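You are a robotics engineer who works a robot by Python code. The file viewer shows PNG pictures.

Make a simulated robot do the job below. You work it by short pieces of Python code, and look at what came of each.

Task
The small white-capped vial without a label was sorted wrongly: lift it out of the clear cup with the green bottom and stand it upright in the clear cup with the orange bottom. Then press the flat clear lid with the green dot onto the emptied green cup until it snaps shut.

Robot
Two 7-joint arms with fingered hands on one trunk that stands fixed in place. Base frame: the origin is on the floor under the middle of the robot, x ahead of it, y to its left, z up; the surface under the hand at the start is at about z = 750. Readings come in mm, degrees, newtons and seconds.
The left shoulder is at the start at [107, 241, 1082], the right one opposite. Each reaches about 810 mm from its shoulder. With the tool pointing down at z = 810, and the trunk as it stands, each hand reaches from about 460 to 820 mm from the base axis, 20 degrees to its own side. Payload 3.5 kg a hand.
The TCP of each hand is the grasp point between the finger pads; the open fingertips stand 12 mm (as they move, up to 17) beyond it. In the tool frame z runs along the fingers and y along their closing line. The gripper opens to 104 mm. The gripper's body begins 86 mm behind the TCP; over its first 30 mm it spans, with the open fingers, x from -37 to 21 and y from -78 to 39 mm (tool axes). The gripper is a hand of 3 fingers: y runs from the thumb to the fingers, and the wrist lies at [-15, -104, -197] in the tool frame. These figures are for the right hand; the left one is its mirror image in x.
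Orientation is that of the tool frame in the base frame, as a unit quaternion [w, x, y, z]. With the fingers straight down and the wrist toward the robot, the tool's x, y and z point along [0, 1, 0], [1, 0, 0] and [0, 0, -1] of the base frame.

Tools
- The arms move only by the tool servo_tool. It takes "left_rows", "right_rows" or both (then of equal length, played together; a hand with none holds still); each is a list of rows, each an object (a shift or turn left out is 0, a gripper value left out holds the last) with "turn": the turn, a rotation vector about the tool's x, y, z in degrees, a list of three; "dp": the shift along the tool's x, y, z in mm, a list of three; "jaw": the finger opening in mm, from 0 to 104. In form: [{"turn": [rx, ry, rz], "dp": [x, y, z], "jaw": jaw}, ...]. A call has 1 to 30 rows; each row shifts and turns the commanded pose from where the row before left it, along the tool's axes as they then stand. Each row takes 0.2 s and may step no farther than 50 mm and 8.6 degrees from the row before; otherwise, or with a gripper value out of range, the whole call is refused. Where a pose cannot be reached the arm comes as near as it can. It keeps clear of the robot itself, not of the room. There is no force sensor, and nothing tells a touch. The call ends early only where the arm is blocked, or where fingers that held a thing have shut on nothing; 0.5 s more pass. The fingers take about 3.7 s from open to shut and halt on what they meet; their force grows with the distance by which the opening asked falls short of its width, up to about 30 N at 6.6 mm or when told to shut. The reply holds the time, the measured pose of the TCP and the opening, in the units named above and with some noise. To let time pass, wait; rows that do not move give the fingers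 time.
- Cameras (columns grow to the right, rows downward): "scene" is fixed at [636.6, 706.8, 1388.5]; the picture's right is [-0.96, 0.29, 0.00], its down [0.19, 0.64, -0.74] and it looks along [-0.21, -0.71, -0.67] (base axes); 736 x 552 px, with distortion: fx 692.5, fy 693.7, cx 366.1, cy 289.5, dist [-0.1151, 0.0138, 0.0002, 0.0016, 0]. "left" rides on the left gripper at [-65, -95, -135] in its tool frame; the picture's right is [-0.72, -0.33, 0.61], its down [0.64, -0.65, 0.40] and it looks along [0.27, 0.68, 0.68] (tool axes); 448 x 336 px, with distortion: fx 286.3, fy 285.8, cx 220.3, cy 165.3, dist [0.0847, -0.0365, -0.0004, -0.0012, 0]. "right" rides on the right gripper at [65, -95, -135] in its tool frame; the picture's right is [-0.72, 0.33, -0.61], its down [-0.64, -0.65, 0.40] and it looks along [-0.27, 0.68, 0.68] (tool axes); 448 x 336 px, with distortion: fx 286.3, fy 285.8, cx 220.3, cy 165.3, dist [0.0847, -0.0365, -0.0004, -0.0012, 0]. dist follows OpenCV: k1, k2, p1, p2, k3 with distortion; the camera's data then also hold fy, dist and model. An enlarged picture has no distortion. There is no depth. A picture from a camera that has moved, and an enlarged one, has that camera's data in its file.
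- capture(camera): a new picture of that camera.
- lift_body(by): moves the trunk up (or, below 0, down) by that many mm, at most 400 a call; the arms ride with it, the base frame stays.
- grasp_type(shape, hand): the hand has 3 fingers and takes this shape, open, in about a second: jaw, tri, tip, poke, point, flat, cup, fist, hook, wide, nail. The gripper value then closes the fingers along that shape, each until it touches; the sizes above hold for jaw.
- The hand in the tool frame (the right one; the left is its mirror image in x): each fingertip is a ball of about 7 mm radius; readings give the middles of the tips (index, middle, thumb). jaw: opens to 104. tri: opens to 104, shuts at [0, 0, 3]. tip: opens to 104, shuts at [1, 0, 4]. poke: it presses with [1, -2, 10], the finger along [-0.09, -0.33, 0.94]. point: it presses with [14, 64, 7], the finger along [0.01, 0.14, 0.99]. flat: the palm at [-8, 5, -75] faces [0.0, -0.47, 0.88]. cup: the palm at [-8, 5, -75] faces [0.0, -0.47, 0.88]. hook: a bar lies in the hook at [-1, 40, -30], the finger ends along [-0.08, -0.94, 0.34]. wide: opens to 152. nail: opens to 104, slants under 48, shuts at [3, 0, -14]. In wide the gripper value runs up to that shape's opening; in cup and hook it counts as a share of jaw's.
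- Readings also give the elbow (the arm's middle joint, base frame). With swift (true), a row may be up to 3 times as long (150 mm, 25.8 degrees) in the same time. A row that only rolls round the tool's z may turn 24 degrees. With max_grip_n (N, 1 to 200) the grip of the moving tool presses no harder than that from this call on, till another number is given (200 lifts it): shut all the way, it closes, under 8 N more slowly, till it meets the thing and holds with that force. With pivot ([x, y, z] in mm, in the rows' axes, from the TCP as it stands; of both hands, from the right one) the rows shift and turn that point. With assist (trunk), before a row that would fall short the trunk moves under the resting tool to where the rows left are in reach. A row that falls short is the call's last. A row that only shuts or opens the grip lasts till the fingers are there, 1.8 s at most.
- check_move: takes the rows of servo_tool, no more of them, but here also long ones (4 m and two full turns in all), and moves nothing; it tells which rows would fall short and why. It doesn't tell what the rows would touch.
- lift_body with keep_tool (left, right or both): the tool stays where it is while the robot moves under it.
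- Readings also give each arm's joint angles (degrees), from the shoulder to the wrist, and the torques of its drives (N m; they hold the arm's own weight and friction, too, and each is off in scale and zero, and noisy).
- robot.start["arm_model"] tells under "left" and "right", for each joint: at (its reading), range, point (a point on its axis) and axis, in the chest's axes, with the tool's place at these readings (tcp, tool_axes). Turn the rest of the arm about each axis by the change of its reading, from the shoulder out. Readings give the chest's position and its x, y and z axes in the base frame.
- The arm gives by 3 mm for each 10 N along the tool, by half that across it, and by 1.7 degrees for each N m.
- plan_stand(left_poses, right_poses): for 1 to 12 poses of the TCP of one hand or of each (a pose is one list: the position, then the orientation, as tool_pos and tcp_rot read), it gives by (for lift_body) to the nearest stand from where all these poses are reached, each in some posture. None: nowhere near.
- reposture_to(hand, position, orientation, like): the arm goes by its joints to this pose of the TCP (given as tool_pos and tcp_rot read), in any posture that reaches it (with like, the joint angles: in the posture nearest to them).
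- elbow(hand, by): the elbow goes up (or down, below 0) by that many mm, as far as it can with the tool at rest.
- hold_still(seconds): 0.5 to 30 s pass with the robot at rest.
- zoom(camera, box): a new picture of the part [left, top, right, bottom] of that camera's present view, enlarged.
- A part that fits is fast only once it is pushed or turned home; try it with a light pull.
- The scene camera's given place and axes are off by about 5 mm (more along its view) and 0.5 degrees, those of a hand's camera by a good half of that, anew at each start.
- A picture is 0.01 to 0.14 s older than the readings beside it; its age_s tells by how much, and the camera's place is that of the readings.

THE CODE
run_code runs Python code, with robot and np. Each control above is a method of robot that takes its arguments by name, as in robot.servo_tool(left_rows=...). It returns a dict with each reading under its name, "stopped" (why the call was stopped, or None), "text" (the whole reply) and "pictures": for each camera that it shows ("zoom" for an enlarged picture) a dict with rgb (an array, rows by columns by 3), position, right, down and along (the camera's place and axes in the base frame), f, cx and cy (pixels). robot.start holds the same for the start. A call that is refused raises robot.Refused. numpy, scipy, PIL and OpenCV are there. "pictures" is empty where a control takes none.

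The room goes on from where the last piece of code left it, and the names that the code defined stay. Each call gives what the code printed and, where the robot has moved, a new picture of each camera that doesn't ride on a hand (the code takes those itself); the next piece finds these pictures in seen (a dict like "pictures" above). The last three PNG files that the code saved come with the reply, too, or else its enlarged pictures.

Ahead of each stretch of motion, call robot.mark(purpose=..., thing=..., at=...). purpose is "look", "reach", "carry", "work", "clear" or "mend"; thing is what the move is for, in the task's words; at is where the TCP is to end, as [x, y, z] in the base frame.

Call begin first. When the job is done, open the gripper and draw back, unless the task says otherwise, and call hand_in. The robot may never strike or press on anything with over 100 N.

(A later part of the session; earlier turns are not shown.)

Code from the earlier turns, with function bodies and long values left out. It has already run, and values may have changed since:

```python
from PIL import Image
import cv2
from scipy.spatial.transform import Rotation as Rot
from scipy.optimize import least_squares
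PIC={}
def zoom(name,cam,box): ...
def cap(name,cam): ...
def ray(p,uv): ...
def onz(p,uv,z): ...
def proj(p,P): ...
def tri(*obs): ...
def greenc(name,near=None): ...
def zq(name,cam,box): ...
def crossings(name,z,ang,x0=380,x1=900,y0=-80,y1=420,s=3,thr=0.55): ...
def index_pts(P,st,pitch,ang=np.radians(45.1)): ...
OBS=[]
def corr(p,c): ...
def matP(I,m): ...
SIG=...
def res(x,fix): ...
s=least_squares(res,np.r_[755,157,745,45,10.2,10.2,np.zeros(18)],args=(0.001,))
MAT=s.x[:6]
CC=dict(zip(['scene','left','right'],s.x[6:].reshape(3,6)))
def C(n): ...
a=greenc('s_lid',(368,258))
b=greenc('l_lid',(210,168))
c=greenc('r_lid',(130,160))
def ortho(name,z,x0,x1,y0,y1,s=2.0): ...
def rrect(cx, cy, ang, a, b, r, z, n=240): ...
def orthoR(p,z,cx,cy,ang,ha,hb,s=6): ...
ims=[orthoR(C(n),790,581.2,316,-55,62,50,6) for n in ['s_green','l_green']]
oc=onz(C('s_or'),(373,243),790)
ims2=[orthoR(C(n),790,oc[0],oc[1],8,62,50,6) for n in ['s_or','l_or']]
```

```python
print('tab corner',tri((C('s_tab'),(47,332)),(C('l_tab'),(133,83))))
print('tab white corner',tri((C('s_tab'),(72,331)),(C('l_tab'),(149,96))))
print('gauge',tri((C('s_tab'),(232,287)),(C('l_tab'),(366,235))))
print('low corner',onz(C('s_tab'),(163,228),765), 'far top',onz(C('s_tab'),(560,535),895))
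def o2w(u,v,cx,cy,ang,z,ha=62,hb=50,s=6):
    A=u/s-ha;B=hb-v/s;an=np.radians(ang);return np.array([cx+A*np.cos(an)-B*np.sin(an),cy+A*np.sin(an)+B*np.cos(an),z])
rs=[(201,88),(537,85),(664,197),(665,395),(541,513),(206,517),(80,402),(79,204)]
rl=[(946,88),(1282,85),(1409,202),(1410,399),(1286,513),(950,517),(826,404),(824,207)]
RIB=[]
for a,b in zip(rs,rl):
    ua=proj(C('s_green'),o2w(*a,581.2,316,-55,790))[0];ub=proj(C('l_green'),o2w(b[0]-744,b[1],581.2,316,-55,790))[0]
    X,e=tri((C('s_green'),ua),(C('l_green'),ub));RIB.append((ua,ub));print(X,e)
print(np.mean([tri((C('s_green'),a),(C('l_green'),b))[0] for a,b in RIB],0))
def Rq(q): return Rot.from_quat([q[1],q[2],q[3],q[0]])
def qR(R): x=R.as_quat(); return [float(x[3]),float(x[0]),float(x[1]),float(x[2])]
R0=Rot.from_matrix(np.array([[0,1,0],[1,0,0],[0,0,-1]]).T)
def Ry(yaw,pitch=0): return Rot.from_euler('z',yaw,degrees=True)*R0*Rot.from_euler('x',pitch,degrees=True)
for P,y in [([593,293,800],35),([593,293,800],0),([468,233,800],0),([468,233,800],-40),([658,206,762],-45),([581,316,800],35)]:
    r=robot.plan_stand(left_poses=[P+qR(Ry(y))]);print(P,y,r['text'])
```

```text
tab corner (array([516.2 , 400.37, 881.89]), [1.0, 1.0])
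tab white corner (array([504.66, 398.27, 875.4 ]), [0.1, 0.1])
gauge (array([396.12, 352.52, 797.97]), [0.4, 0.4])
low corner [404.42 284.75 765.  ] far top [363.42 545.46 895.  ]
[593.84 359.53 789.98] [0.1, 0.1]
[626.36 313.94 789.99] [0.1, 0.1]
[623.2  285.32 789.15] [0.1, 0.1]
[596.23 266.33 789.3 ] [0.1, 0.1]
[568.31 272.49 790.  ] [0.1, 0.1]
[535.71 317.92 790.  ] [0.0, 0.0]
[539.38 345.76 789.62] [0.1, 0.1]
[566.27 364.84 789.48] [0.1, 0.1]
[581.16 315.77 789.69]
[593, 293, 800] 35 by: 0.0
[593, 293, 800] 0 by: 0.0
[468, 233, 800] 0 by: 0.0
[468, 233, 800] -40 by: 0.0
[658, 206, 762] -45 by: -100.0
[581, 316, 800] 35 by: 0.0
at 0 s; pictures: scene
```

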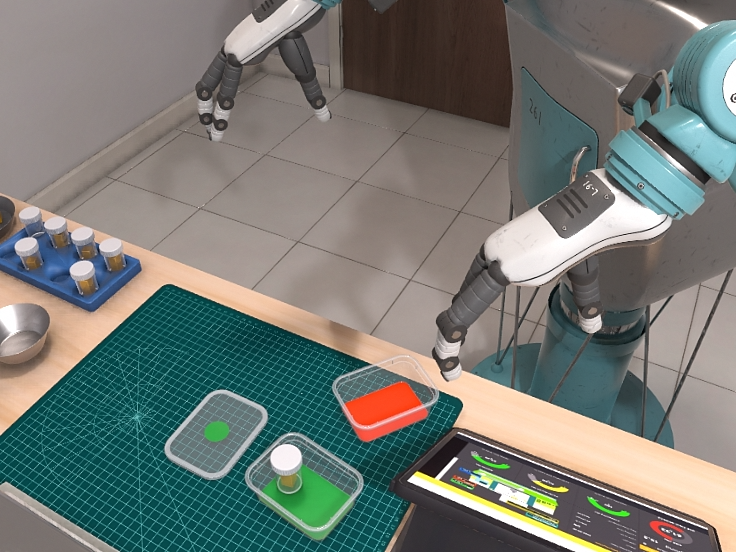

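```python
CMD={'p':np.array([421.6,395.9,1023.5]),'R':Ry(0),'jaw':104.}
def rows_from(poses,start=None):
    p,R=(CMD['p'],CMD['R']) if start is None else start
    rows=[]
    for P,Q,j in poses:
        r={'dp':[float(v) for v in R.inv().apply(np.array(P)-p)],'turn':[float(v) for v in np.degrees((R.inv()*Q).as_rotvec())]}
        if j is not None: r['jaw']=float(j)
        rows.append(r);p=np.array(P,float);R=Q
    return rows
W=[([593,293,880],25),([593,293,800],25),([593,293,860],25),([468,233,860],0),([468,233,800],0),([468,233,850],0),([658,206,830],-45),([658,206,762],-45),([658,206,820],-45),([581,316,820],35),([581,316,795],35)]
r=robot.check_move(left_rows=rows_from([(P,Ry(y),None) for P,y in W]));print(r['text'])
AM=robot.start['arm_model']['left']
def fk(q,chest=None,axes=None):
    chest=np.array(robot.start['chest position'] if chest is None else chest);A=np.array(robot.start['chest axes'] if axes is None else axes).T
    R=np.eye(3);t=np.zeros(3);pts=[];ax=[]
    for i in range(7):
        p=np.array(AM['point'][i]);a=np.array(AM['axis'][i]);a=a/np.linalg.norm(a)
        pts.append(chest+A@(R@p+t));ax.append(A@R@a)
        Ri=Rot.from_rotvec(a*np.radians(q[i]-AM['at'][i])).as_matrix()
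        t=t+R@(p-Ri@p);R=R@Ri
    return chest+A@(R@np.array(AM['tcp'])+t),A@R@np.array(AM['tool_axes']).T,np.array(pts),np.array(ax)
print(fk(AM['at'])[:3])
lo,hi=np.array(AM['range']).T
def ik(P,R,q0,chest=None):
    def f(q):
        p,M,_,_=fk(q,chest);return np.r_[p-P,300*(Rot.from_matrix(M)*R.inv()).as_rotvec(),0.02*(q-q0)]
    s=least_squares(f,np.clip(q0,lo+2.1,hi-2.1),bounds=(lo+2,hi-2));return s.x,np.linalg.norm(s.fun[:6])
q=np.array(AM['at']);p0=CMD['p'];y0=0
for P,y in W:
    for t in np.linspace(0.2,1,5): q,e=ik(p0+(np.array(P)-p0)*t,Ry(y0+(y-y0)*t),q)
    p0=np.array(P);y0=y;print(P,y,q,round(e,2),fk(q)[2][3])
```

```text
every row is in reach
left fingertips at the last pose, as now bent (base frame): [[633.0, 344.0, 792.0], [624.0, 359.0, 791.0], [533.0, 282.0, 793.0]]
(array([ 421.53,  395.94, 1023.79]), array([[-0.,  1.,  0.],
       [ 1.,  0.,  0.],
       [ 0.,  0., -1.]]), array([[ 106.13,  173.41, 1081.34],
       [ 106.11,  240.41, 1081.34],
       [ 107.5 ,  329.91, 1068.1 ],
       [ 133.24,  541.02, 1054.72],
       [ 201.79,  515.45, 1113.13],
       [ 316.98,  410.99, 1221.  ],
       [ 350.12,  411.01, 1177.13]]))
[593, 293, 880] 25 [-38.76 137.94  38.48 108.38  67.34 -56.99  96.74] 0.0 [ 307.59  429.33 1205.95]
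[593, 293, 800] 25 [-50.4  139.87  37.24 105.99  55.05 -53.29 107.15] 0.0 [ 334.08  421.66 1164.95]
[593, 293, 860] 25 [-41.61 138.2   38.19 108.19  64.15 -56.08  99.37] 0.0 [ 314.23  428.33 1196.17]
[468, 233, 860] 0 [-33.39 127.25  34.79 138.83  49.25 -56.39  97.12] 0.0 [ 266.06  470.7  1196.22]
[468, 233, 800] 0 [-46.59 128.88  34.62 136.11  34.76 -56.89 105.23] 0.0 [ 293.69  465.09 1159.73]
[468, 233, 850] 0 [-35.66 127.36  34.83 138.58  46.7  -56.55  98.48] 0.0 [ 270.85  470.3  1190.07]
[658, 206, 830] -45 [-64.   142.19  58.04  75.42 120.47 -33.68 -22.43] 0.02 [ 356.95  406.2  1118.83]
[658, 206, 762] -45 [-64.   145.    44.29  77.31 134.23 -19.65 -32.34] 17.2 [ 363.29  397.13 1114.69]
[658, 206, 820] -45 [-61.22 144.76  50.09  74.97 129.79 -29.22 -27.7 ] 0.0 [ 361.3   396.59 1129.31]
[581, 316, 820] 35 [-50.54 134.55  42.94 108.24  57.69 -63.89 108.67] 0.0 [ 318.78  441.77 1159.07]
[581, 316, 795] 35 [-54.14 135.5   42.4  106.94  54.52 -62.38 111.45] 0.0 [ 326.25  438.15 1146.54]
at 0 s; pictures: scene
```

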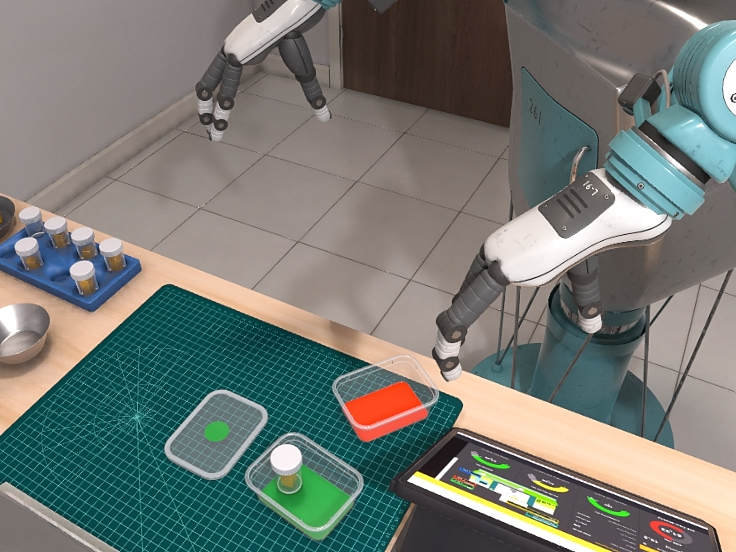

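```python
rng=np.random.default_rng(0)
for P,y in [([658,206,762],-45),([581,316,795],35)]:
    S=[]
    for k in range(40):
        q0=np.array(AM['at'])+rng.normal(0,35,7)
        q,e=ik(np.array(P),Ry(y),q0)
        if e<0.5: S.append(np.r_[q,fk(q)[2][3]])
    S=np.array(S);S=S[np.argsort(S[:,-1])];print(S[::3].round(0))
print(robot.plan_stand(left_poses=[[658,206,762]+qR(Ry(-45))])['text'])
print(robot.plan_stand(left_poses=[[658,206,765]+qR(Ry(-45)),[581,316,795]+qR(Ry(35))])['text'])
```

```text
[[ 56.   5.   2.  71.  30. -87. -44. 328. 270. 877.]
 [ 56.   8.  -2.  71.  33. -86. -42. 327. 282. 878.]
 [ 57.  14. -10.  71.  41. -82. -37. 326. 306. 883.]
 [ 57.  16. -15.  71.  45. -80. -35. 326. 319. 888.]
 [ 58.  19. -19.  71.  48. -78. -33. 326. 329. 892.]
 [ 59.  21. -23.  71.  51. -76. -31. 326. 339. 898.]
 [ 61.  25. -30.  71.  56. -72. -28. 327. 355. 908.]
 [ 62.  27. -33.  71.  59. -70. -27. 328. 362. 914.]
 [ 63.  28. -36.  71.  61. -69. -26. 328. 366. 918.]
 [ 66.  31. -43.  71.  66. -65. -24. 331. 379. 932.]]
[[  40.    7.   -1.  107.  -13. -101.   28.  263.  278.  825.]
 [  42.   23.  -15.  107.    2. -103.   46.  263.  353.  848.]
 [  44.   27.  -19.  107.    6. -103.   50.  264.  371.  858.]
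 [  47.   35.  -28.  107.   14. -101.   59.  267.  403.  883.]
 [  48.   36.  -29.  107.   15. -101.   61.  268.  407.  887.]
 [  51.   40.  -34.  107.   19.  -99.   65.  270.  421.  902.]
 [  52.   41.  -36.  107.   20.  -99.   66.  271.  425.  907.]
 [  59.   46.  -47.  107.   27.  -96.   74.  277.  445.  936.]
 [ -64.  130.   57.  107.   51.  -70.  105.  316.  457. 1110.]
 [ -64.  130.   57.  107.   51.  -70.  105.  316.  457. 1110.]
 [ -64.  130.   57.  107.   51.  -70.  105.  316.  457. 1110.]
 [ -53.  136.   41.  107.   55.  -62.  112.  327.  436. 1150.]
 [ -53.  137.   40.  107.   55.  -61.  113.  328.  433. 1154.]
 [ -47.  143.   30.  107.   58.  -54.  118.  336.  410. 1181.]]
by: -100.0
by: -100.0
at 0 s; pictures: scene
```

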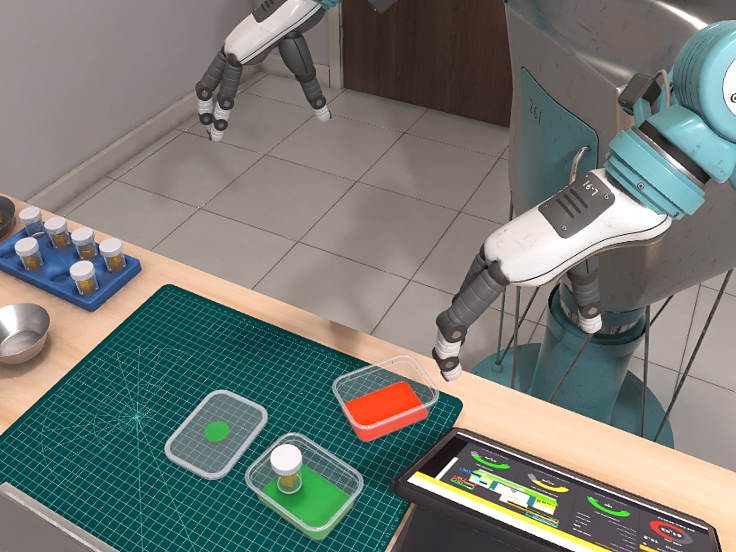

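```python
from scipy.interpolate import BSpline
from scipy.spatial.transform import Slerp
LOG=[]
def ease(t): return t*t*(3-2*t)
def path(ctrl,R1=None,jaw=None,n=10,rs=(0,1),js=(0,1)):
    Pts=np.array([CMD['p']]+[np.array(c,float) for c in ctrl]);k=min(len(Pts)-1,2)
    kn=np.r_[[0]*k,np.linspace(0,1,len(Pts)-k+1),[1]*k];S=BSpline(kn,Pts,k)(np.linspace(0,1,400))
    L=np.r_[0,np.cumsum(np.linalg.norm(np.diff(S,axis=0),axis=1))]+np.linspace(0,1e-9,400)
    R1=CMD['R'] if R1 is None else R1;rv=(CMD['R'].inv()*R1).as_rotvec();out=[]
    for t in np.arange(1,n+1)/n:
        P=np.array([np.interp(ease(t)*L[-1],L,S[:,i]) for i in range(3)])
        a=ease(np.clip((t-rs[0])/(rs[1]-rs[0]),0,1));b=np.clip((t-js[0])/(js[1]-js[0]),0,1)
        out.append((P,CMD['R']*Rot.from_rotvec(rv*a),None if (jaw is None or b==0) else CMD['jaw']+(jaw-CMD['jaw'])*b))
    return out
def show(r):
    R=Rq(r['left_tcp_rot'])
    print('t',r['time'],'stopped',r['stopped'],'pos',r['left_tool_pos'],'err',np.array(r['left_tool_pos'])-CMD['p'],'roterr',np.degrees((CMD['R'].inv()*R).as_rotvec()),'w',r['left_width'])
    print('  tips',r['left_fingertips'],'elbow',r['left_elbow'],'chest',r['chest position']);print('  q',r['left_joint angles'],'tau',r['left_joint torques'])
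def go(poses,**kw):
    global last
    r=robot.servo_tool(left_rows=rows_from(poses),**kw)
    CMD['p']=np.array(poses[-1][0],float);CMD['R']=poses[-1][1]
    js=[j for _,_,j in poses if j is not None]
    if js: CMD['jaw']=js[-1]
    LOG.append(r);last=r;show(r);return r
VIAL=np.array([593.6,293.3])
ps=path([[585,298,960],[594,293.5,845]],Ry(20),43,n=13,rs=(0,0.9),js=(0,0.7))
print(robot.check_move(left_rows=rows_from(ps))['text'])
robot.mark(purpose='reach',thing='small white-capped vial',at=[594,293.5,799])
r=go(ps);print(r['text'])
def snap(name,cam,box=None,save=True):
    r=robot.capture(camera=cam) if box is None else robot.zoom(camera=cam,box=box)
    p=r['pictures'][cam if box is None else 'zoom'];p['cam']=cam;p['r']={k:v for k,v in r.items() if k!='pictures'};PIC[name]=p
    if save: Image.fromarray(p['rgb']).save(name+'.png')
    return p
snap('l1','left');print(PIC['l1']['r'])
```

```text
every row is in reach
left fingertips at the last pose, as now bent (base frame): [[651.0, 308.0, 842.0], [646.0, 324.0, 841.0], [539.0, 273.0, 843.0]]
t 3.1 stopped None pos [595.0, 293.5, 843.2] err [ 1.   0.  -1.8] roterr [0.23 0.12 0.3 ] w 41.9
  tips [[-5.6, 27.1, 4.2], [10.4, 29.3, 3.9], [0.2, -28.6, 2.7]] elbow [314.7, 436.6, 1182.7] chest [88.4, 0.8, 1084.9]
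  q [-44.6, 135.9, 39.6, 107.9, 60.8, -53.4, 95.1] tau [11.43, 3.58, 4.73, -0.9, -0.45, -0.1, 0.08]
time: 3.1
left_tool_pos: [595.0, 293.5, 843.2]
left_tcp_rot: [-0.002, 0.576, 0.818, -0.001]
left_width: 41.9
left_shape: jaw
left_fingertips: [[-5.6, 27.1, 4.2], [10.4, 29.3, 3.9], [0.2, -28.6, 2.7]]
left_joint angles: [-44.6, 135.9, 39.6, 107.9, 60.8, -53.4, 95.1]
left_joint torques: [11.43, 3.58, 4.73, -0.9, -0.45, -0.1, 0.08]
left_elbow: [314.7, 436.6, 1182.7]
right_tool_pos: [536.9, 29.4, 1029.1]
right_tcp_rot: [0.0, 0.707, 0.707, 0.001]
right_width: 103.6
right_shape: jaw
right_fingertips: [[6.2, 57.4, 3.5], [-10.6, 59.0, 4.1], [-0.1, -58.8, 2.3]]
right_joint angles: [128.0, 9.1, -89.7, 93.7, -103.1, 89.0, -95.3]
right_joint torques: [11.73, 1.21, 5.88, -3.63, -0.4, 0.14, -0.24]
right_elbow: [384.1, -259.6, 1201.8]
left joints allow a turn about the tool's z of: [40.0, -60.0]
trunk travel left (down, up): [-180.0, 574.0]
chest position: [88.4, 0.8, 1084.9]
chest axes: [[0.9699, 0.0, -0.2435], [0.0, 1.0, 0.0], [0.2435, 0.0, 0.9699]]
{'stopped': None, 'text': 'taken', 'taken': ''}
at 3 s; pictures: scene, l1.png
```

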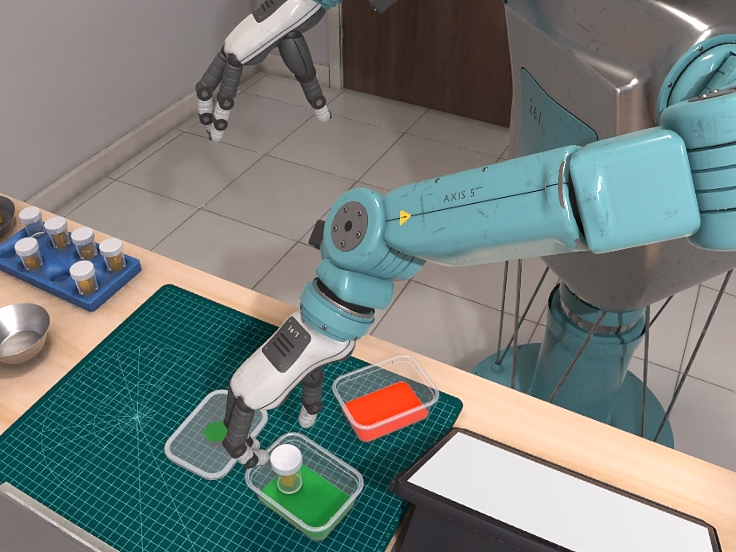

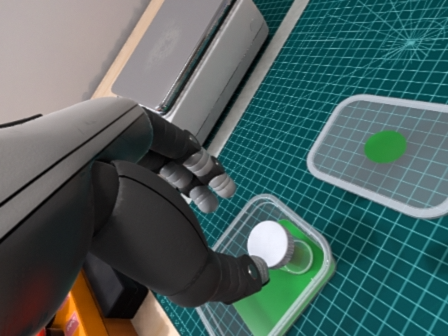

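```python
snap('s_tab2','scene',[370,400,736,552])
snap('s1z','scene',[205,380,365,510])
snap('l1z','left',[150,140,350,320])
snap('l1A','left',[270,0,448,135],False);snap('l1B','left',[215,80,395,215],False);snap('l1C','left',[270,200,448,336],False)
print([ (P.round(0)) for P,_,_ in ps])
```

```text
[array([ 425.,  394., 1022.]), array([ 436.,  387., 1018.]), array([ 453.,  377., 1010.]), array([ 473.,  365., 1000.]), array([496., 352., 987.]), array([519., 337., 971.]), array([542., 324., 952.]), array([562., 312., 929.]), array([577., 303., 905.]), array([587., 298., 882.]), array([592., 295., 863.]), array([594., 294., 850.]), array([594., 294., 845.])]
at 3 s; pictures: s_tab2.png, s1z.png, l1z.png
```

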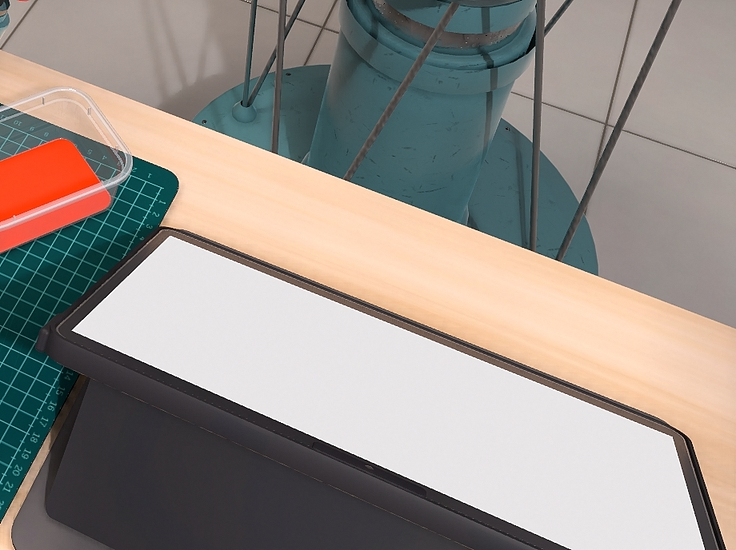

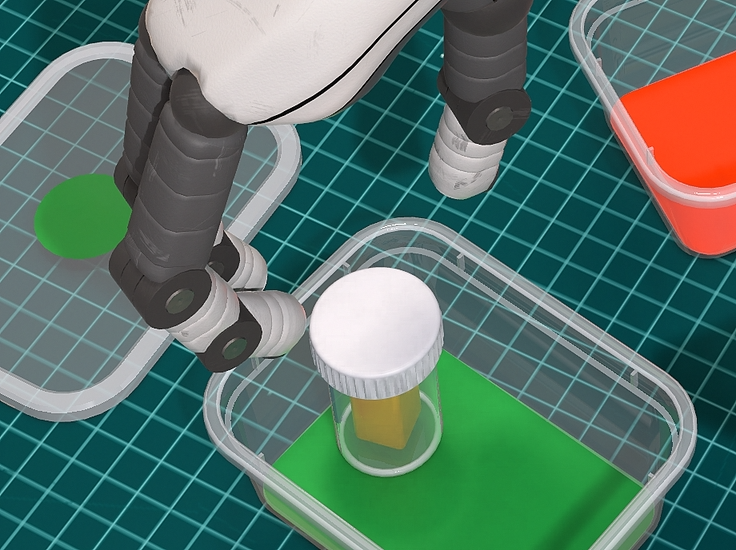

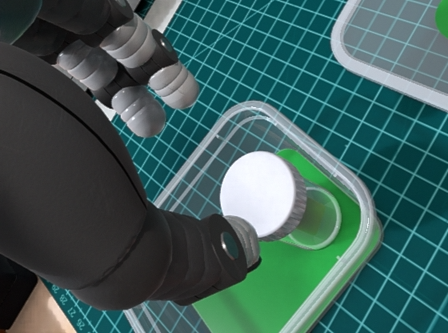

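```python
def add_grid(n,thr=0.7,c=None):
    p=C(n) if c is None else corr(n,c)
    P=crossings(p,MAT[2],np.radians(MAT[3]),thr=thr)
    if len(P)<6: print(n,'few');return
    a=np.radians(MAT[3]);Rm=np.array([[np.cos(a),np.sin(a)],[-np.sin(a),np.cos(a)]])
    Q=(P[:,:2]-MAT[:2])@Rm.T/MAT[4:6]
    ph=np.angle(np.exp(2j*np.pi*Q).mean(0))/2/np.pi
    I=np.round(Q-ph);m=np.linalg.norm(Q-ph-I,axis=1)<0.2
    H,_=cv2.findHomography(P[m,:2],I[m],cv2.RANSAC,0.05);Q2=cv2.perspectiveTransform(P[None,:,:2].copy(),H)[0]
    I=np.round(Q2);m=np.linalg.norm(Q2-I,axis=1)<0.04
    print(n,len(P),m.sum(),'phase mm',ph*10)
    OBS.append((n,I[m],proj(p,P[m])))
for n in ['l1A','l1B','l1C']: add_grid(n)
GRP={n:'l0' for n in ['lA','lB','lC']};GRP.update({n:'r0' for n in ['rA','rB']});GRP.update({n:'l1' for n in ['l1A','l1B','l1C']})
SN=np.array([.2,.2,.2,.05,.05,.05])
def bundle(fix):
    gs=sorted(set(GRP.values()))
    def res(x):
        m=x[:6];Cc=dict(zip(['scene','left','right'],x[6:24].reshape(3,6)));G=dict(zip(gs,x[24:].reshape(-1,6)));r=[]
        for n,I,uv in OBS:
            c=Cc[PIC[n]['cam']]+(G[GRP[n]] if n in GRP else 0)
            r.append((proj(corr(n,c),matP(I,m))-uv).ravel())
        for k in Cc: r.append(Cc[k]/SIG[k])
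        for k in G: r.append(G[k]/SN)
        if fix: r.append((m[4:6]-10)/0.001)
        return np.concatenate(r)
    s=least_squares(res,np.r_[MAT,np.concatenate([CC[k] for k in ['scene','left','right']]),np.zeros(6*len(gs))])
    cov=np.linalg.inv(s.jac.T@s.jac);print(s.cost,s.x[:6],np.sqrt(np.diag(cov))[:6]);print(s.x[6:].reshape(-1,6))
    return s.x[:6],dict(zip(['scene','left','right'],s.x[6:24].reshape(3,6))),dict(zip(gs,s.x[24:].reshape(-1,6)))
B0=bundle(0);B1=bundle(1)
```

```text
l1A 201 197 phase mm [-0.1  -2.81]
l1B 140 140 phase mm [ 0.15 -2.14]
l1C 54 54 phase mm [-0.73 -1.53]
97.56292084202148 [752.29 156.7  751.31  45.06   9.97   9.98] [1.14 1.08 1.51 0.09 0.01 0.01]
[[-2.67 -3.09  7.98  0.29  0.29  0.23]
 [-1.79 -2.32  5.82  0.06  0.27 -0.19]
 [-2.24 -2.29  2.3  -0.15 -0.04  0.15]
 [-0.07 -0.3  -0.21  0.06 -0.01  0.01]
 [ 0.05  0.27  0.23 -0.05  0.03 -0.03]
 [-0.03 -0.03  0.01 -0.01 -0.    0.01]]
99.74181797578932 [752.33 155.34 750.57  45.04  10.    10.  ] [1.14 0.76 1.46 0.09 0.   0.  ]
[[-2.7  -3.71  7.3   0.29  0.32  0.23]
 [-0.86 -2.33  4.89  0.07  0.27 -0.18]
 [-1.24 -0.96  1.95 -0.15 -0.04  0.16]
 [-0.18 -0.28 -0.36  0.06 -0.01  0.01]
 [ 0.17  0.25  0.39 -0.06  0.03 -0.03]
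 [-0.02 -0.01  0.01 -0.01 -0.    0.01]]
at 3 s; pictures: none, as the robot has not moved
```

```python
for n in ['l1','l1z','l1A','l1B']: print(PIC[n]['position'],PIC[n]['along']*100)
SN=np.array([.6,.6,.6,.15,.15,.15])
MAT,CC,GG=bundle(1)
GRP['l_green']='l0';GRP['l_lid']='l0';GRP['l_or']='l0';GRP['r_lid']='r0';GRP['l1z']='l1';GRP['l1']='l1'
def C(n): return corr(n,CC[PIC[n]['cam']]+(GG.get(GRP[n],0) if n in GRP else 0))
a=greenc('s_lid',(368,258));b=greenc('l_lid',(210,168));c=greenc('r_lid',(130,160))
DOTOBS=[('s_lid',a[0]),('l_lid',b[0]),('r_lid',c[0])]
def things():
    D={}
    D['dot']=tri(*[(C(n),u) for n,u in DOTOBS])
    D['cap']=tri((C('s_green'),(287,146)),(C('l_green'),(228,89)),(C('l1z'),(257.5,194)))
    X=np.array([tri((C('s_green'),a),(C('l_green'),b))[0] for a,b in RIB])
    d=(X[1]-X[0])+(X[4]-X[5])+(X[2]-X[7])+(X[3]-X[6]);d2=(X[0]-X[5])+(X[1]-X[4])
    D['cup']=(X.mean(0),np.degrees(np.arctan2(d[1],d[0])),np.degrees(np.arctan2(d2[1],d2[0])))
    D['orange']=onz(C('s_or'),(373,243),X.mean(0)[2])
    for k in D: print(k,D[k])
    return D
TH=things()
def tipsW(r): return np.array(r['left_tool_pos'])+Rq(r['left_tcp_rot']).apply(np.array(r['left_fingertips']))
def overlay(n,r,sc=1):
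    p=C(n);im=cv2.resize(PIC[n]['rgb'].copy(),None,fx=sc,fy=sc,interpolation=cv2.INTER_CUBIC)
    for T in tipsW(r):
        d=T-p['position'];d/=np.linalg.norm(d);u=np.cross(d,[0,0,1]);u/=np.linalg.norm(u);v=np.cross(d,u)
        t=np.linspace(0,2*np.pi,40)[:,None];uv=(proj(p,T+7*(u*np.cos(t)+v*np.sin(t)))+0.5)*sc-0.5
        cv2.polylines(im,[np.round(uv*8).astype(np.int32)],True,(255,0,0),1,cv2.LINE_AA,3)
    return im
Image.fromarray(overlay('s1z',last,1.5)).save('o1.png');Image.fromarray(overlay('l1z',last,2)).save('o2.png')
def ontoolx(n,uv,r,x):
    o,d=ray(C(n),uv);R=Rq(r['left_tcp_rot']);o=R.inv().apply(o-np.array(r['left_tool_pos']));d=R.inv().apply(d)
    return o+d*(x-o[0])/d[0]
print('DIP',ontoolx('s1z',(234,349),last,19),'PIP',ontoolx('s1z',(179,301),last,21),'thumb',ontoolx('s1z',(499,116),last,9))
```

```text
[529.2 199.3 980.2] [ 55.    48.57 -67.94]
[529.2 199.3 980.2] [ 55.    48.57 -67.94]
[529.2 199.3 980.2] [ 55.    48.57 -67.94]
[529.2 199.3 980.2] [ 55.    48.57 -67.94]
88.35203111908864 [751.08 155.8  750.91  45.11  10.    10.  ] [1.38 1.24 1.51 0.12 0.   0.  ]
[[-0.8  -4.13  7.24  0.29  0.27  0.18]
 [-0.84 -1.43  3.7   0.02  0.19 -0.17]
 [-1.3  -0.37  0.87 -0.07 -0.04  0.07]
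 [-0.02 -0.69 -0.65  0.04  0.04 -0.02]
 [-0.08  0.53  0.8  -0.03  0.09 -0.1 ]
 [-0.14 -0.04  0.03 -0.05 -0.03  0.05]]
dot (array([659.11, 205.13, 754.76]), [0.1, 0.2, 0.2])
cap (array([594.74, 292.61, 800.43]), [0.1, 0.1, 0.1])
cup (array([582.56, 315.14, 789.47]), np.float64(-54.50722565219971), np.float64(35.45607247671582))
orange [469.48 232.19 789.47]
DIP [19.   43.29 -8.79] PIP [ 21.    53.75 -38.13] thumb [  9.   -33.66 -21.31]
at 3 s; pictures: o1.png, o2.png
```

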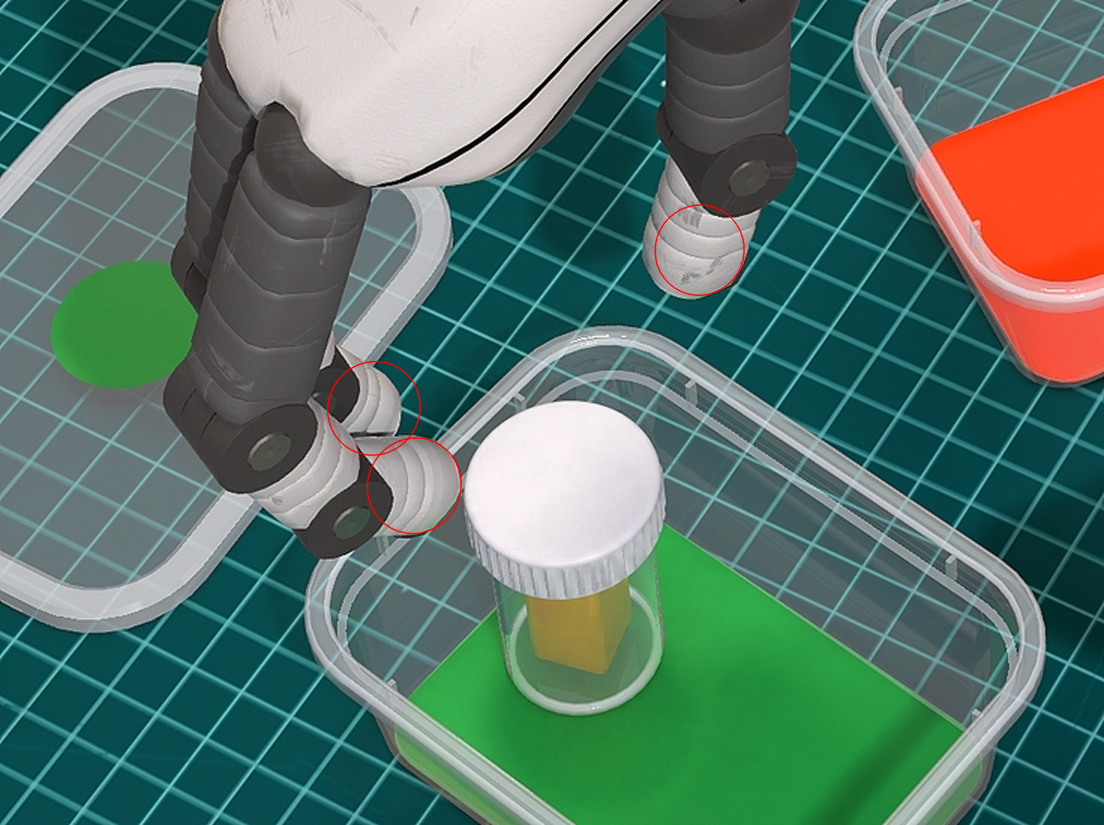

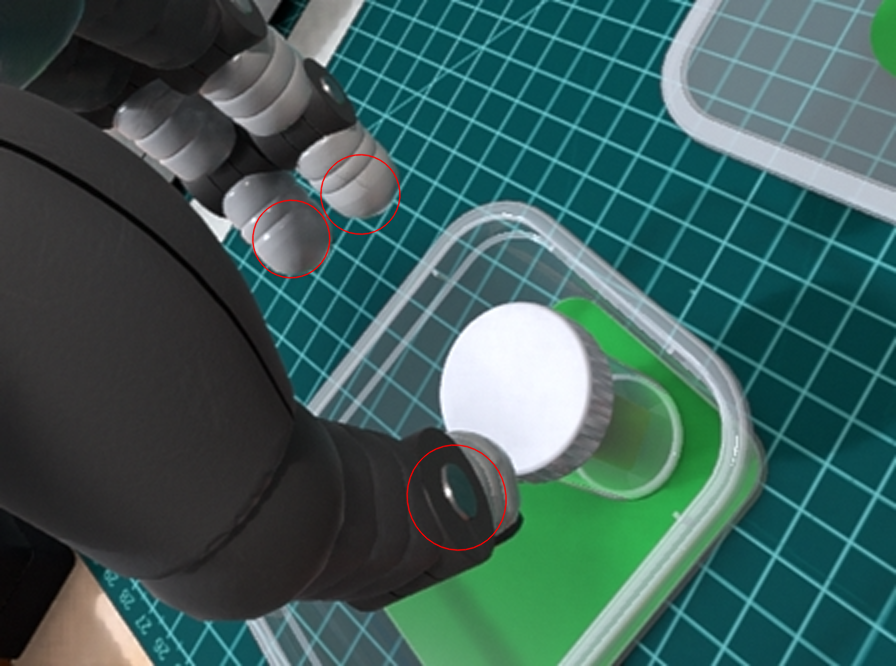

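```python
robot.mark(purpose='reach',thing='small white-capped vial',at=[595,291,800.3])
ps=path([[595,291,820],[595,291,800.3]],n=6)
ps+= [(ps[-1][0],ps[-1][1],22)]
r=go(ps,max_grip_n=10)
snap('s2z','scene',[225,410,365,530]);snap('l2z','left',[130,130,310,290])
```

```text
t 6.0 stopped None pos [593.5, 291.7, 801.6] err [-1.5  0.7  1.3] roterr [0.23 0.12 0.21] w 26.0
  tips [[-7.2, 18.5, 3.7], [11.0, 19.2, 4.1], [-1.0, -20.2, 2.7]] elbow [329.5, 433.0, 1159.2] chest [88.6, 0.8, 1084.9]
  q [-51.0, 137.2, 39.0, 106.4, 53.8, -51.4, 101.1] tau [11.64, 2.53, 4.67, -1.06, -0.45, -0.03, 0.02]
at 6 s; pictures: scene, s2z.png, l2z.png
```

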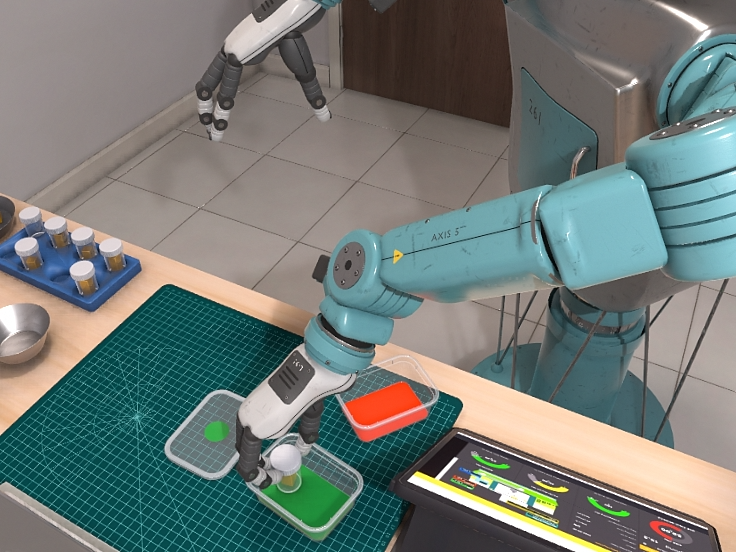

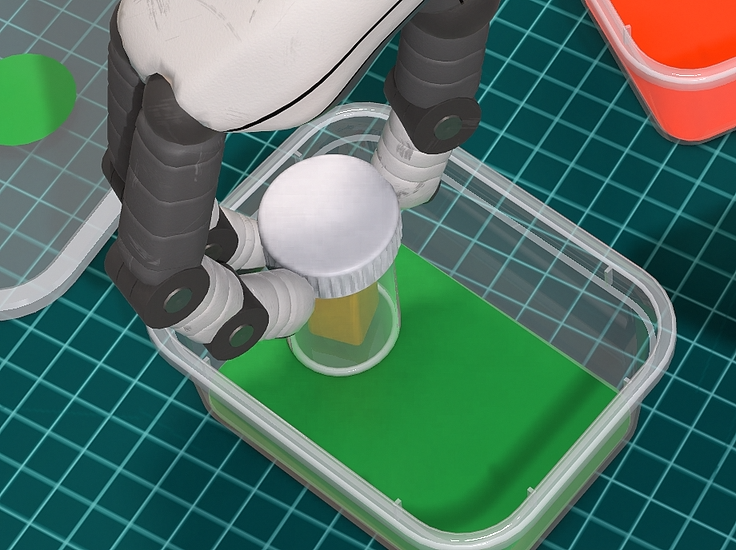

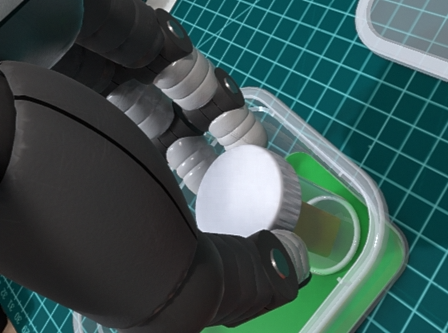

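```python
GRP['l2z']='l1'
print(tri((C('s2z'),(330,215)),(C('l2z'),(238,195))),onz(C('s2z'),(330,215),800.4))
print(onz(C('s2z'),(344,328),753.4),onz(C('s_green'),(301,263),753.4))
Image.fromarray(overlay('s2z',last,1.5)).save('o1.png')
print(tipsW(last))
```

```text
(array([595.68, 292.63, 800.46]), [0.6, 0.6]) [595.1  292.91 800.4 ]
[595.27 291.99 753.4 ] [595.15 292.89 753.4 ]
[[613.33 291.19 797.81]
 [607.82 308.55 797.45]
 [574.82 283.92 798.98]]
at 6 s; pictures: o1.png
```

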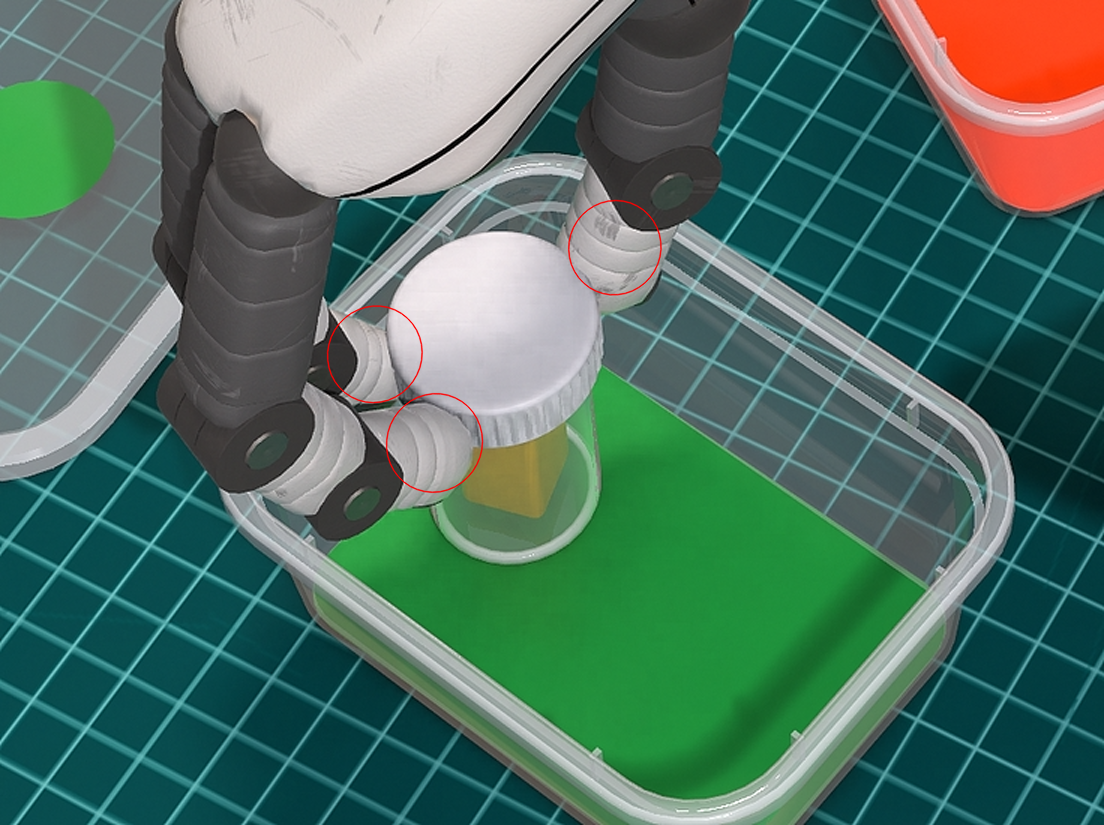

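```python
ps=path([[595,291,840],[592,290,874],[474,232,874],[471,231,845],[471,231,810]],Ry(5),n=17,rs=(0.25,0.8))
print([P.round(0) for P,_,_ in ps])
c=robot.check_move(left_rows=rows_from(ps))['text'];print(c)
assert c.startswith('every')
robot.mark(purpose='carry',thing='small white-capped vial',at=[471,231,800])
r=go(ps)
snap('s3z','scene',[322,345,447,450]);snap('l3z','left',[130,130,310,290]);snap('l3','left')
```

```text
[array([595., 291., 803.]), array([595., 291., 810.]), array([595., 291., 821.]), array([595., 291., 835.]), array([594., 291., 853.]), array([585., 286., 867.]), array([566., 277., 872.]), array([547., 268., 874.]), array([527., 258., 874.]), array([507., 248., 873.]), array([489., 239., 870.]), array([473., 232., 862.]), array([472., 231., 845.]), array([471., 231., 831.]), array([471., 231., 820.]), array([471., 231., 813.]), array([471., 231., 810.])]
every row is in reach
left fingertips at the last pose, as now bent (base frame): [[492.0, 226.0, 806.0], [489.0, 244.0, 806.0], [452.0, 228.0, 807.0]]
t 9.8 stopped None pos [470.8, 231.3, 808.8] err [-0.2  0.3 -1.2] roterr [ 0.15  0.17 -0.11] w 26.1
  tips [[-5.8, 18.6, 4.3], [11.0, 19.2, 4.1], [0.3, -20.0, 3.2]] elbow [299.1, 457.4, 1166.1] chest [88.5, 0.8, 1084.9]
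  q [-45.6, 131.0, 36.4, 136.3, 39.1, -60.9, 109.1] tau [8.24, 2.96, 4.3, 0.31, -0.53, -0.2, 0.07]
at 10 s; pictures: scene, s3z.png, l3z.png, l3.png
```

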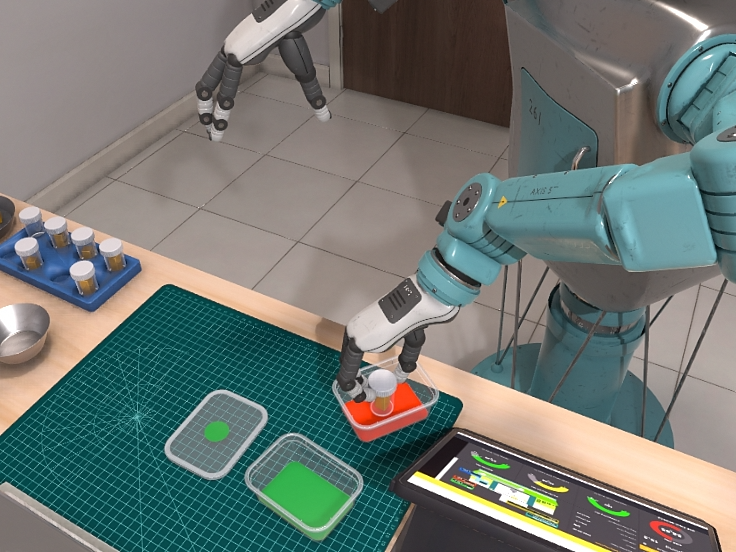

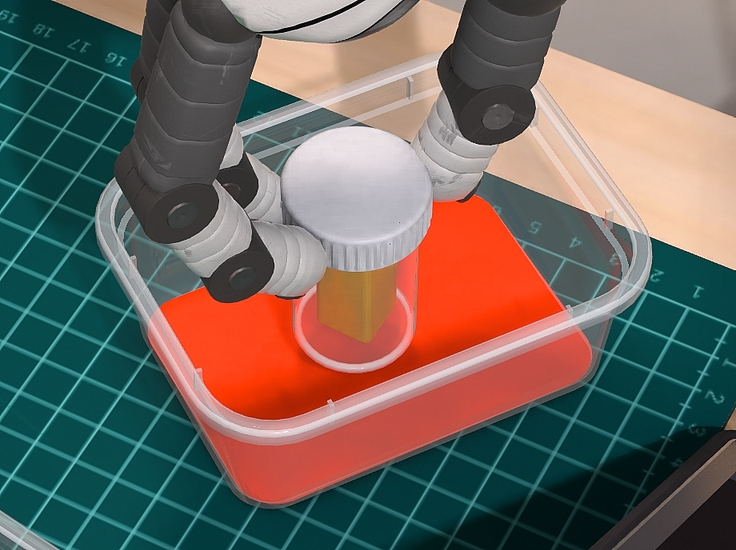

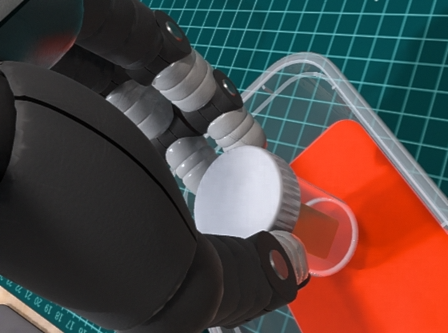

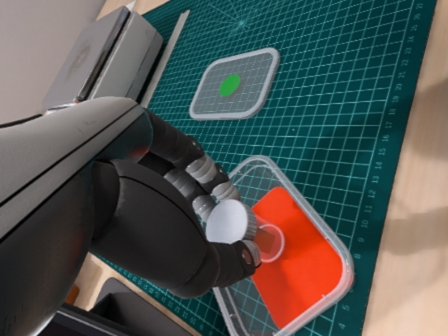

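```python
for n,b in [('l3A',[170,0,330,120]),('l3B',[260,50,420,170]),('l3C',[280,140,420,250])]:
    snap(n,'left',b,False);GRP[n]='l3';add_grid(n)
GRP['l3z']='l3'
MAT,CC,GG=bundle(1)
X=tri((C('s3z'),(356,184)),(C('l3z'),(237,196)));print('cap now',X)
dz=X[0][2]-things()['cap'][0][2];print(dz)
assert 7.5<dz<12
robot.mark(purpose='carry',thing='small white-capped vial',at=[471,231,800])
r=go(path([[471,231,799.9]],n=4))
robot.mark(purpose='clear',thing='small white-capped vial',at=[471,231,800])
r=go([(CMD['p'],CMD['R'],48)])
snap('s4z','scene',[322,345,447,450]);snap('l4z','left',[130,130,310,290])
```

```text
l3A 296 291 phase mm [-0.45 -0.14]
l3B 109 109 phase mm [-0.54 -0.17]
l3C 33 33 phase mm [-0.52 -0.23]
98.58928929955206 [750.91 155.73 750.9   45.12  10.    10.  ] [1.34 1.23 1.5  0.11 0.   0.  ]
[[-0.63 -4.21  7.34  0.29  0.26  0.18]
 [-0.96 -1.27  3.67  0.02  0.2  -0.18]
 [-1.3  -0.22  0.78 -0.07 -0.04  0.07]
 [ 0.2  -0.78 -0.75  0.03  0.03 -0.02]
 [ 0.11  0.49  0.69 -0.03  0.07 -0.1 ]
 [-0.42  0.15  0.21  0.02  0.03 -0.01]
 [-0.14 -0.02  0.03 -0.05 -0.03  0.05]]
cap now (array([474.01, 232.6 , 811.02]), [0.4, 0.4])
dot (array([658.93, 205.05, 754.75]), [0.1, 0.2, 0.2])
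cap (array([594.56, 292.53, 800.43]), [0.1, 0.1, 0.1])
cup (array([582.38, 315.06, 789.47]), np.float64(-54.504813901796005), np.float64(35.45755149183422))
orange [469.3  232.1  789.47]
10.593137467846645
t 10.8 stopped None pos [471.6, 230.4, 800.3] err [ 0.6 -0.6  0.4] roterr [ 0.15  0.17 -0.11] w 26.1
  tips [[-5.8, 18.6, 4.3], [11.0, 19.2, 4.1], [0.3, -20.0, 3.2]] elbow [305.1, 455.8, 1161.0] chest [88.4, 0.7, 1084.9]
  q [-47.8, 131.6, 36.5, 135.7, 37.0, -61.1, 110.5] tau [8.28, 3.08, 3.91, 0.24, -0.51, -0.13, 0.08]
t 12.2 stopped None pos [471.6, 230.5, 799.8] err [ 0.6 -0.5 -0.1] roterr [ 0.15  0.17 -0.11] w 46.9
  tips [[-6.1, 31.0, 3.6], [11.5, 30.3, 4.2], [0.5, -31.4, 2.9]] elbow [305.1, 455.8, 1161.0] chest [88.5, 0.8, 1084.9]
  q [-47.8, 131.6, 36.5, 135.7, 36.9, -61.1, 110.5] tau [8.93, 2.84, 4.01, 0.66, -0.49, -0.18, 0.03]
at 12 s; pictures: scene, s4z.png, l4z.png
```

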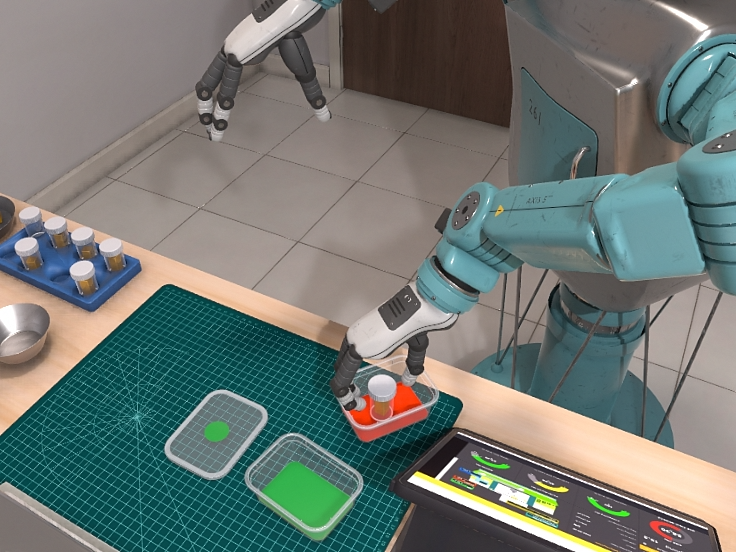

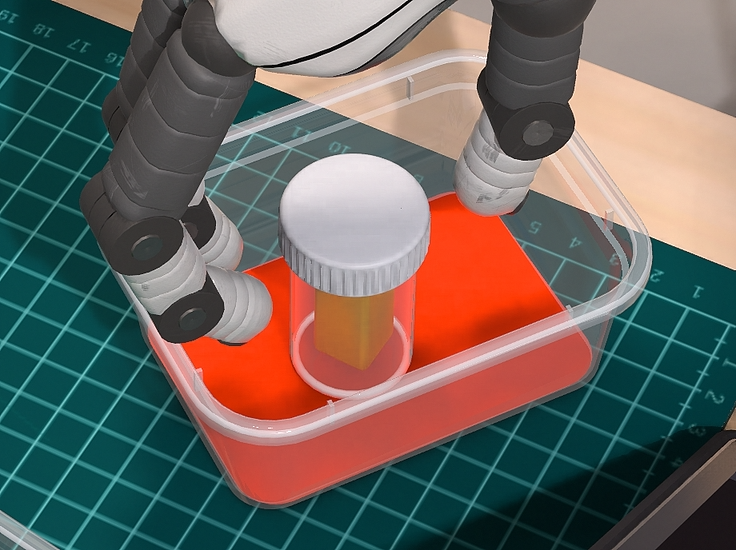

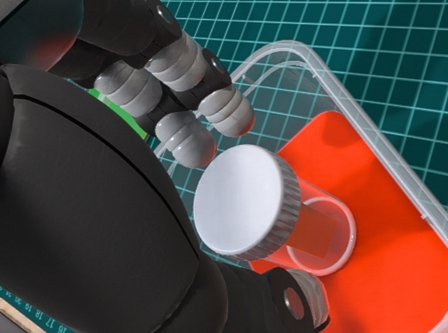

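```python
Xm=tri((C('s3z'),(292,260)),(C('l3z'),(190,172)));print(Xm,np.linalg.norm((Xm[0]-X[0])[:2]))
LID=things()['dot'][0]
Rl=Ry(-45.1)
PL=np.r_[LID[:2],0]-Rl.apply([1.3,0,0]);PL[2]=775
ps=path([[471,231,825],[480,230,852],[645,208,852],[PL[0],PL[1],820],PL],Rl,96,n=18,rs=(0.2,0.72),js=(0.2,0.7))
print([(P.round(0),j) for P,_,j in ps])
c=robot.check_move(left_rows=rows_from(ps))['text'];print(c)
assert c.startswith('every')
robot.mark(purpose='reach',thing='flat clear lid with the green dot',at=[float(PL[0]),float(PL[1]),761])
r=go(ps);print([l for l in r['text'].split('\n') if 'allow' in l])
snap('s5z','scene',[150,360,300,490]);snap('l5z','left',[90,80,370,336]);snap('r5z','right',[0,60,140,200])
```

```text
(array([492.28, 246.83, 809.31]), [0.3, 0.3]) 23.15710172074591
dot (array([658.93, 205.05, 754.75]), [0.1, 0.2, 0.2])
cap (array([594.56, 292.53, 800.43]), [0.1, 0.1, 0.1])
cup (array([582.38, 315.06, 789.47]), np.float64(-54.504813901796005), np.float64(35.45755149183422))
orange [469.3  232.1  789.47]
[(array([471., 231., 802.]), None), (array([471., 231., 810.]), None), (array([472., 231., 821.]), None), (array([475., 231., 836.]), np.float64(50.13333333333333)), (array([488., 229., 846.]), np.float64(55.46666666666667)), (array([507., 226., 850.]), np.float64(60.8)), (array([529., 223., 851.]), np.float64(66.13333333333334)), (array([552., 220., 852.]), np.float64(71.46666666666667)), (array([575., 217., 852.]), np.float64(76.80000000000001)), (array([599., 214., 851.]), np.float64(82.13333333333334)), (array([621., 211., 849.]), np.float64(87.46666666666667)), (array([642., 208., 844.]), np.float64(92.8)), (array([654., 205., 829.]), np.float64(96.0)), (array([657., 205., 811.]), np.float64(96.0)), (array([658., 204., 796.]), np.float64(96.0)), (array([658.,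 204., 785.]), np.float64(96.0)), (array([658., 204., 778.]), np.float64(96.0)), (array([658., 204., 775.]), np.float64(96.0))]
every row is in reach
left fingertips at the last pose, as now bent (base frame): [[676.0, 178.0, 771.0], [688.0, 190.0, 771.0], [636.0, 227.0, 772.0]]
t 16.1 stopped None pos [657.9, 204.6, 774.7] err [-0.11  0.47 -0.3 ] roterr [0.   0.   0.08] w 95.8
  tips [[-6.0, 55.6, 4.4], [11.6, 53.3, 4.1], [1.1, -54.4, 3.1]] elbow [370.5, 390.3, 1105.7] chest [87.7, -1.2, 1087.0]
  q [-66.9, 146.4, 49.4, 72.0, 132.7, -25.1, -32.5] tau [13.85, 1.43, 4.81, -1.19, 0.1, 0.54, 0.07]
["left joints allow a turn about the tool's z of: [0.0, 0.0]"]
at 16 s; pictures: scene, s5z.png, l5z.png, r5z.png
```

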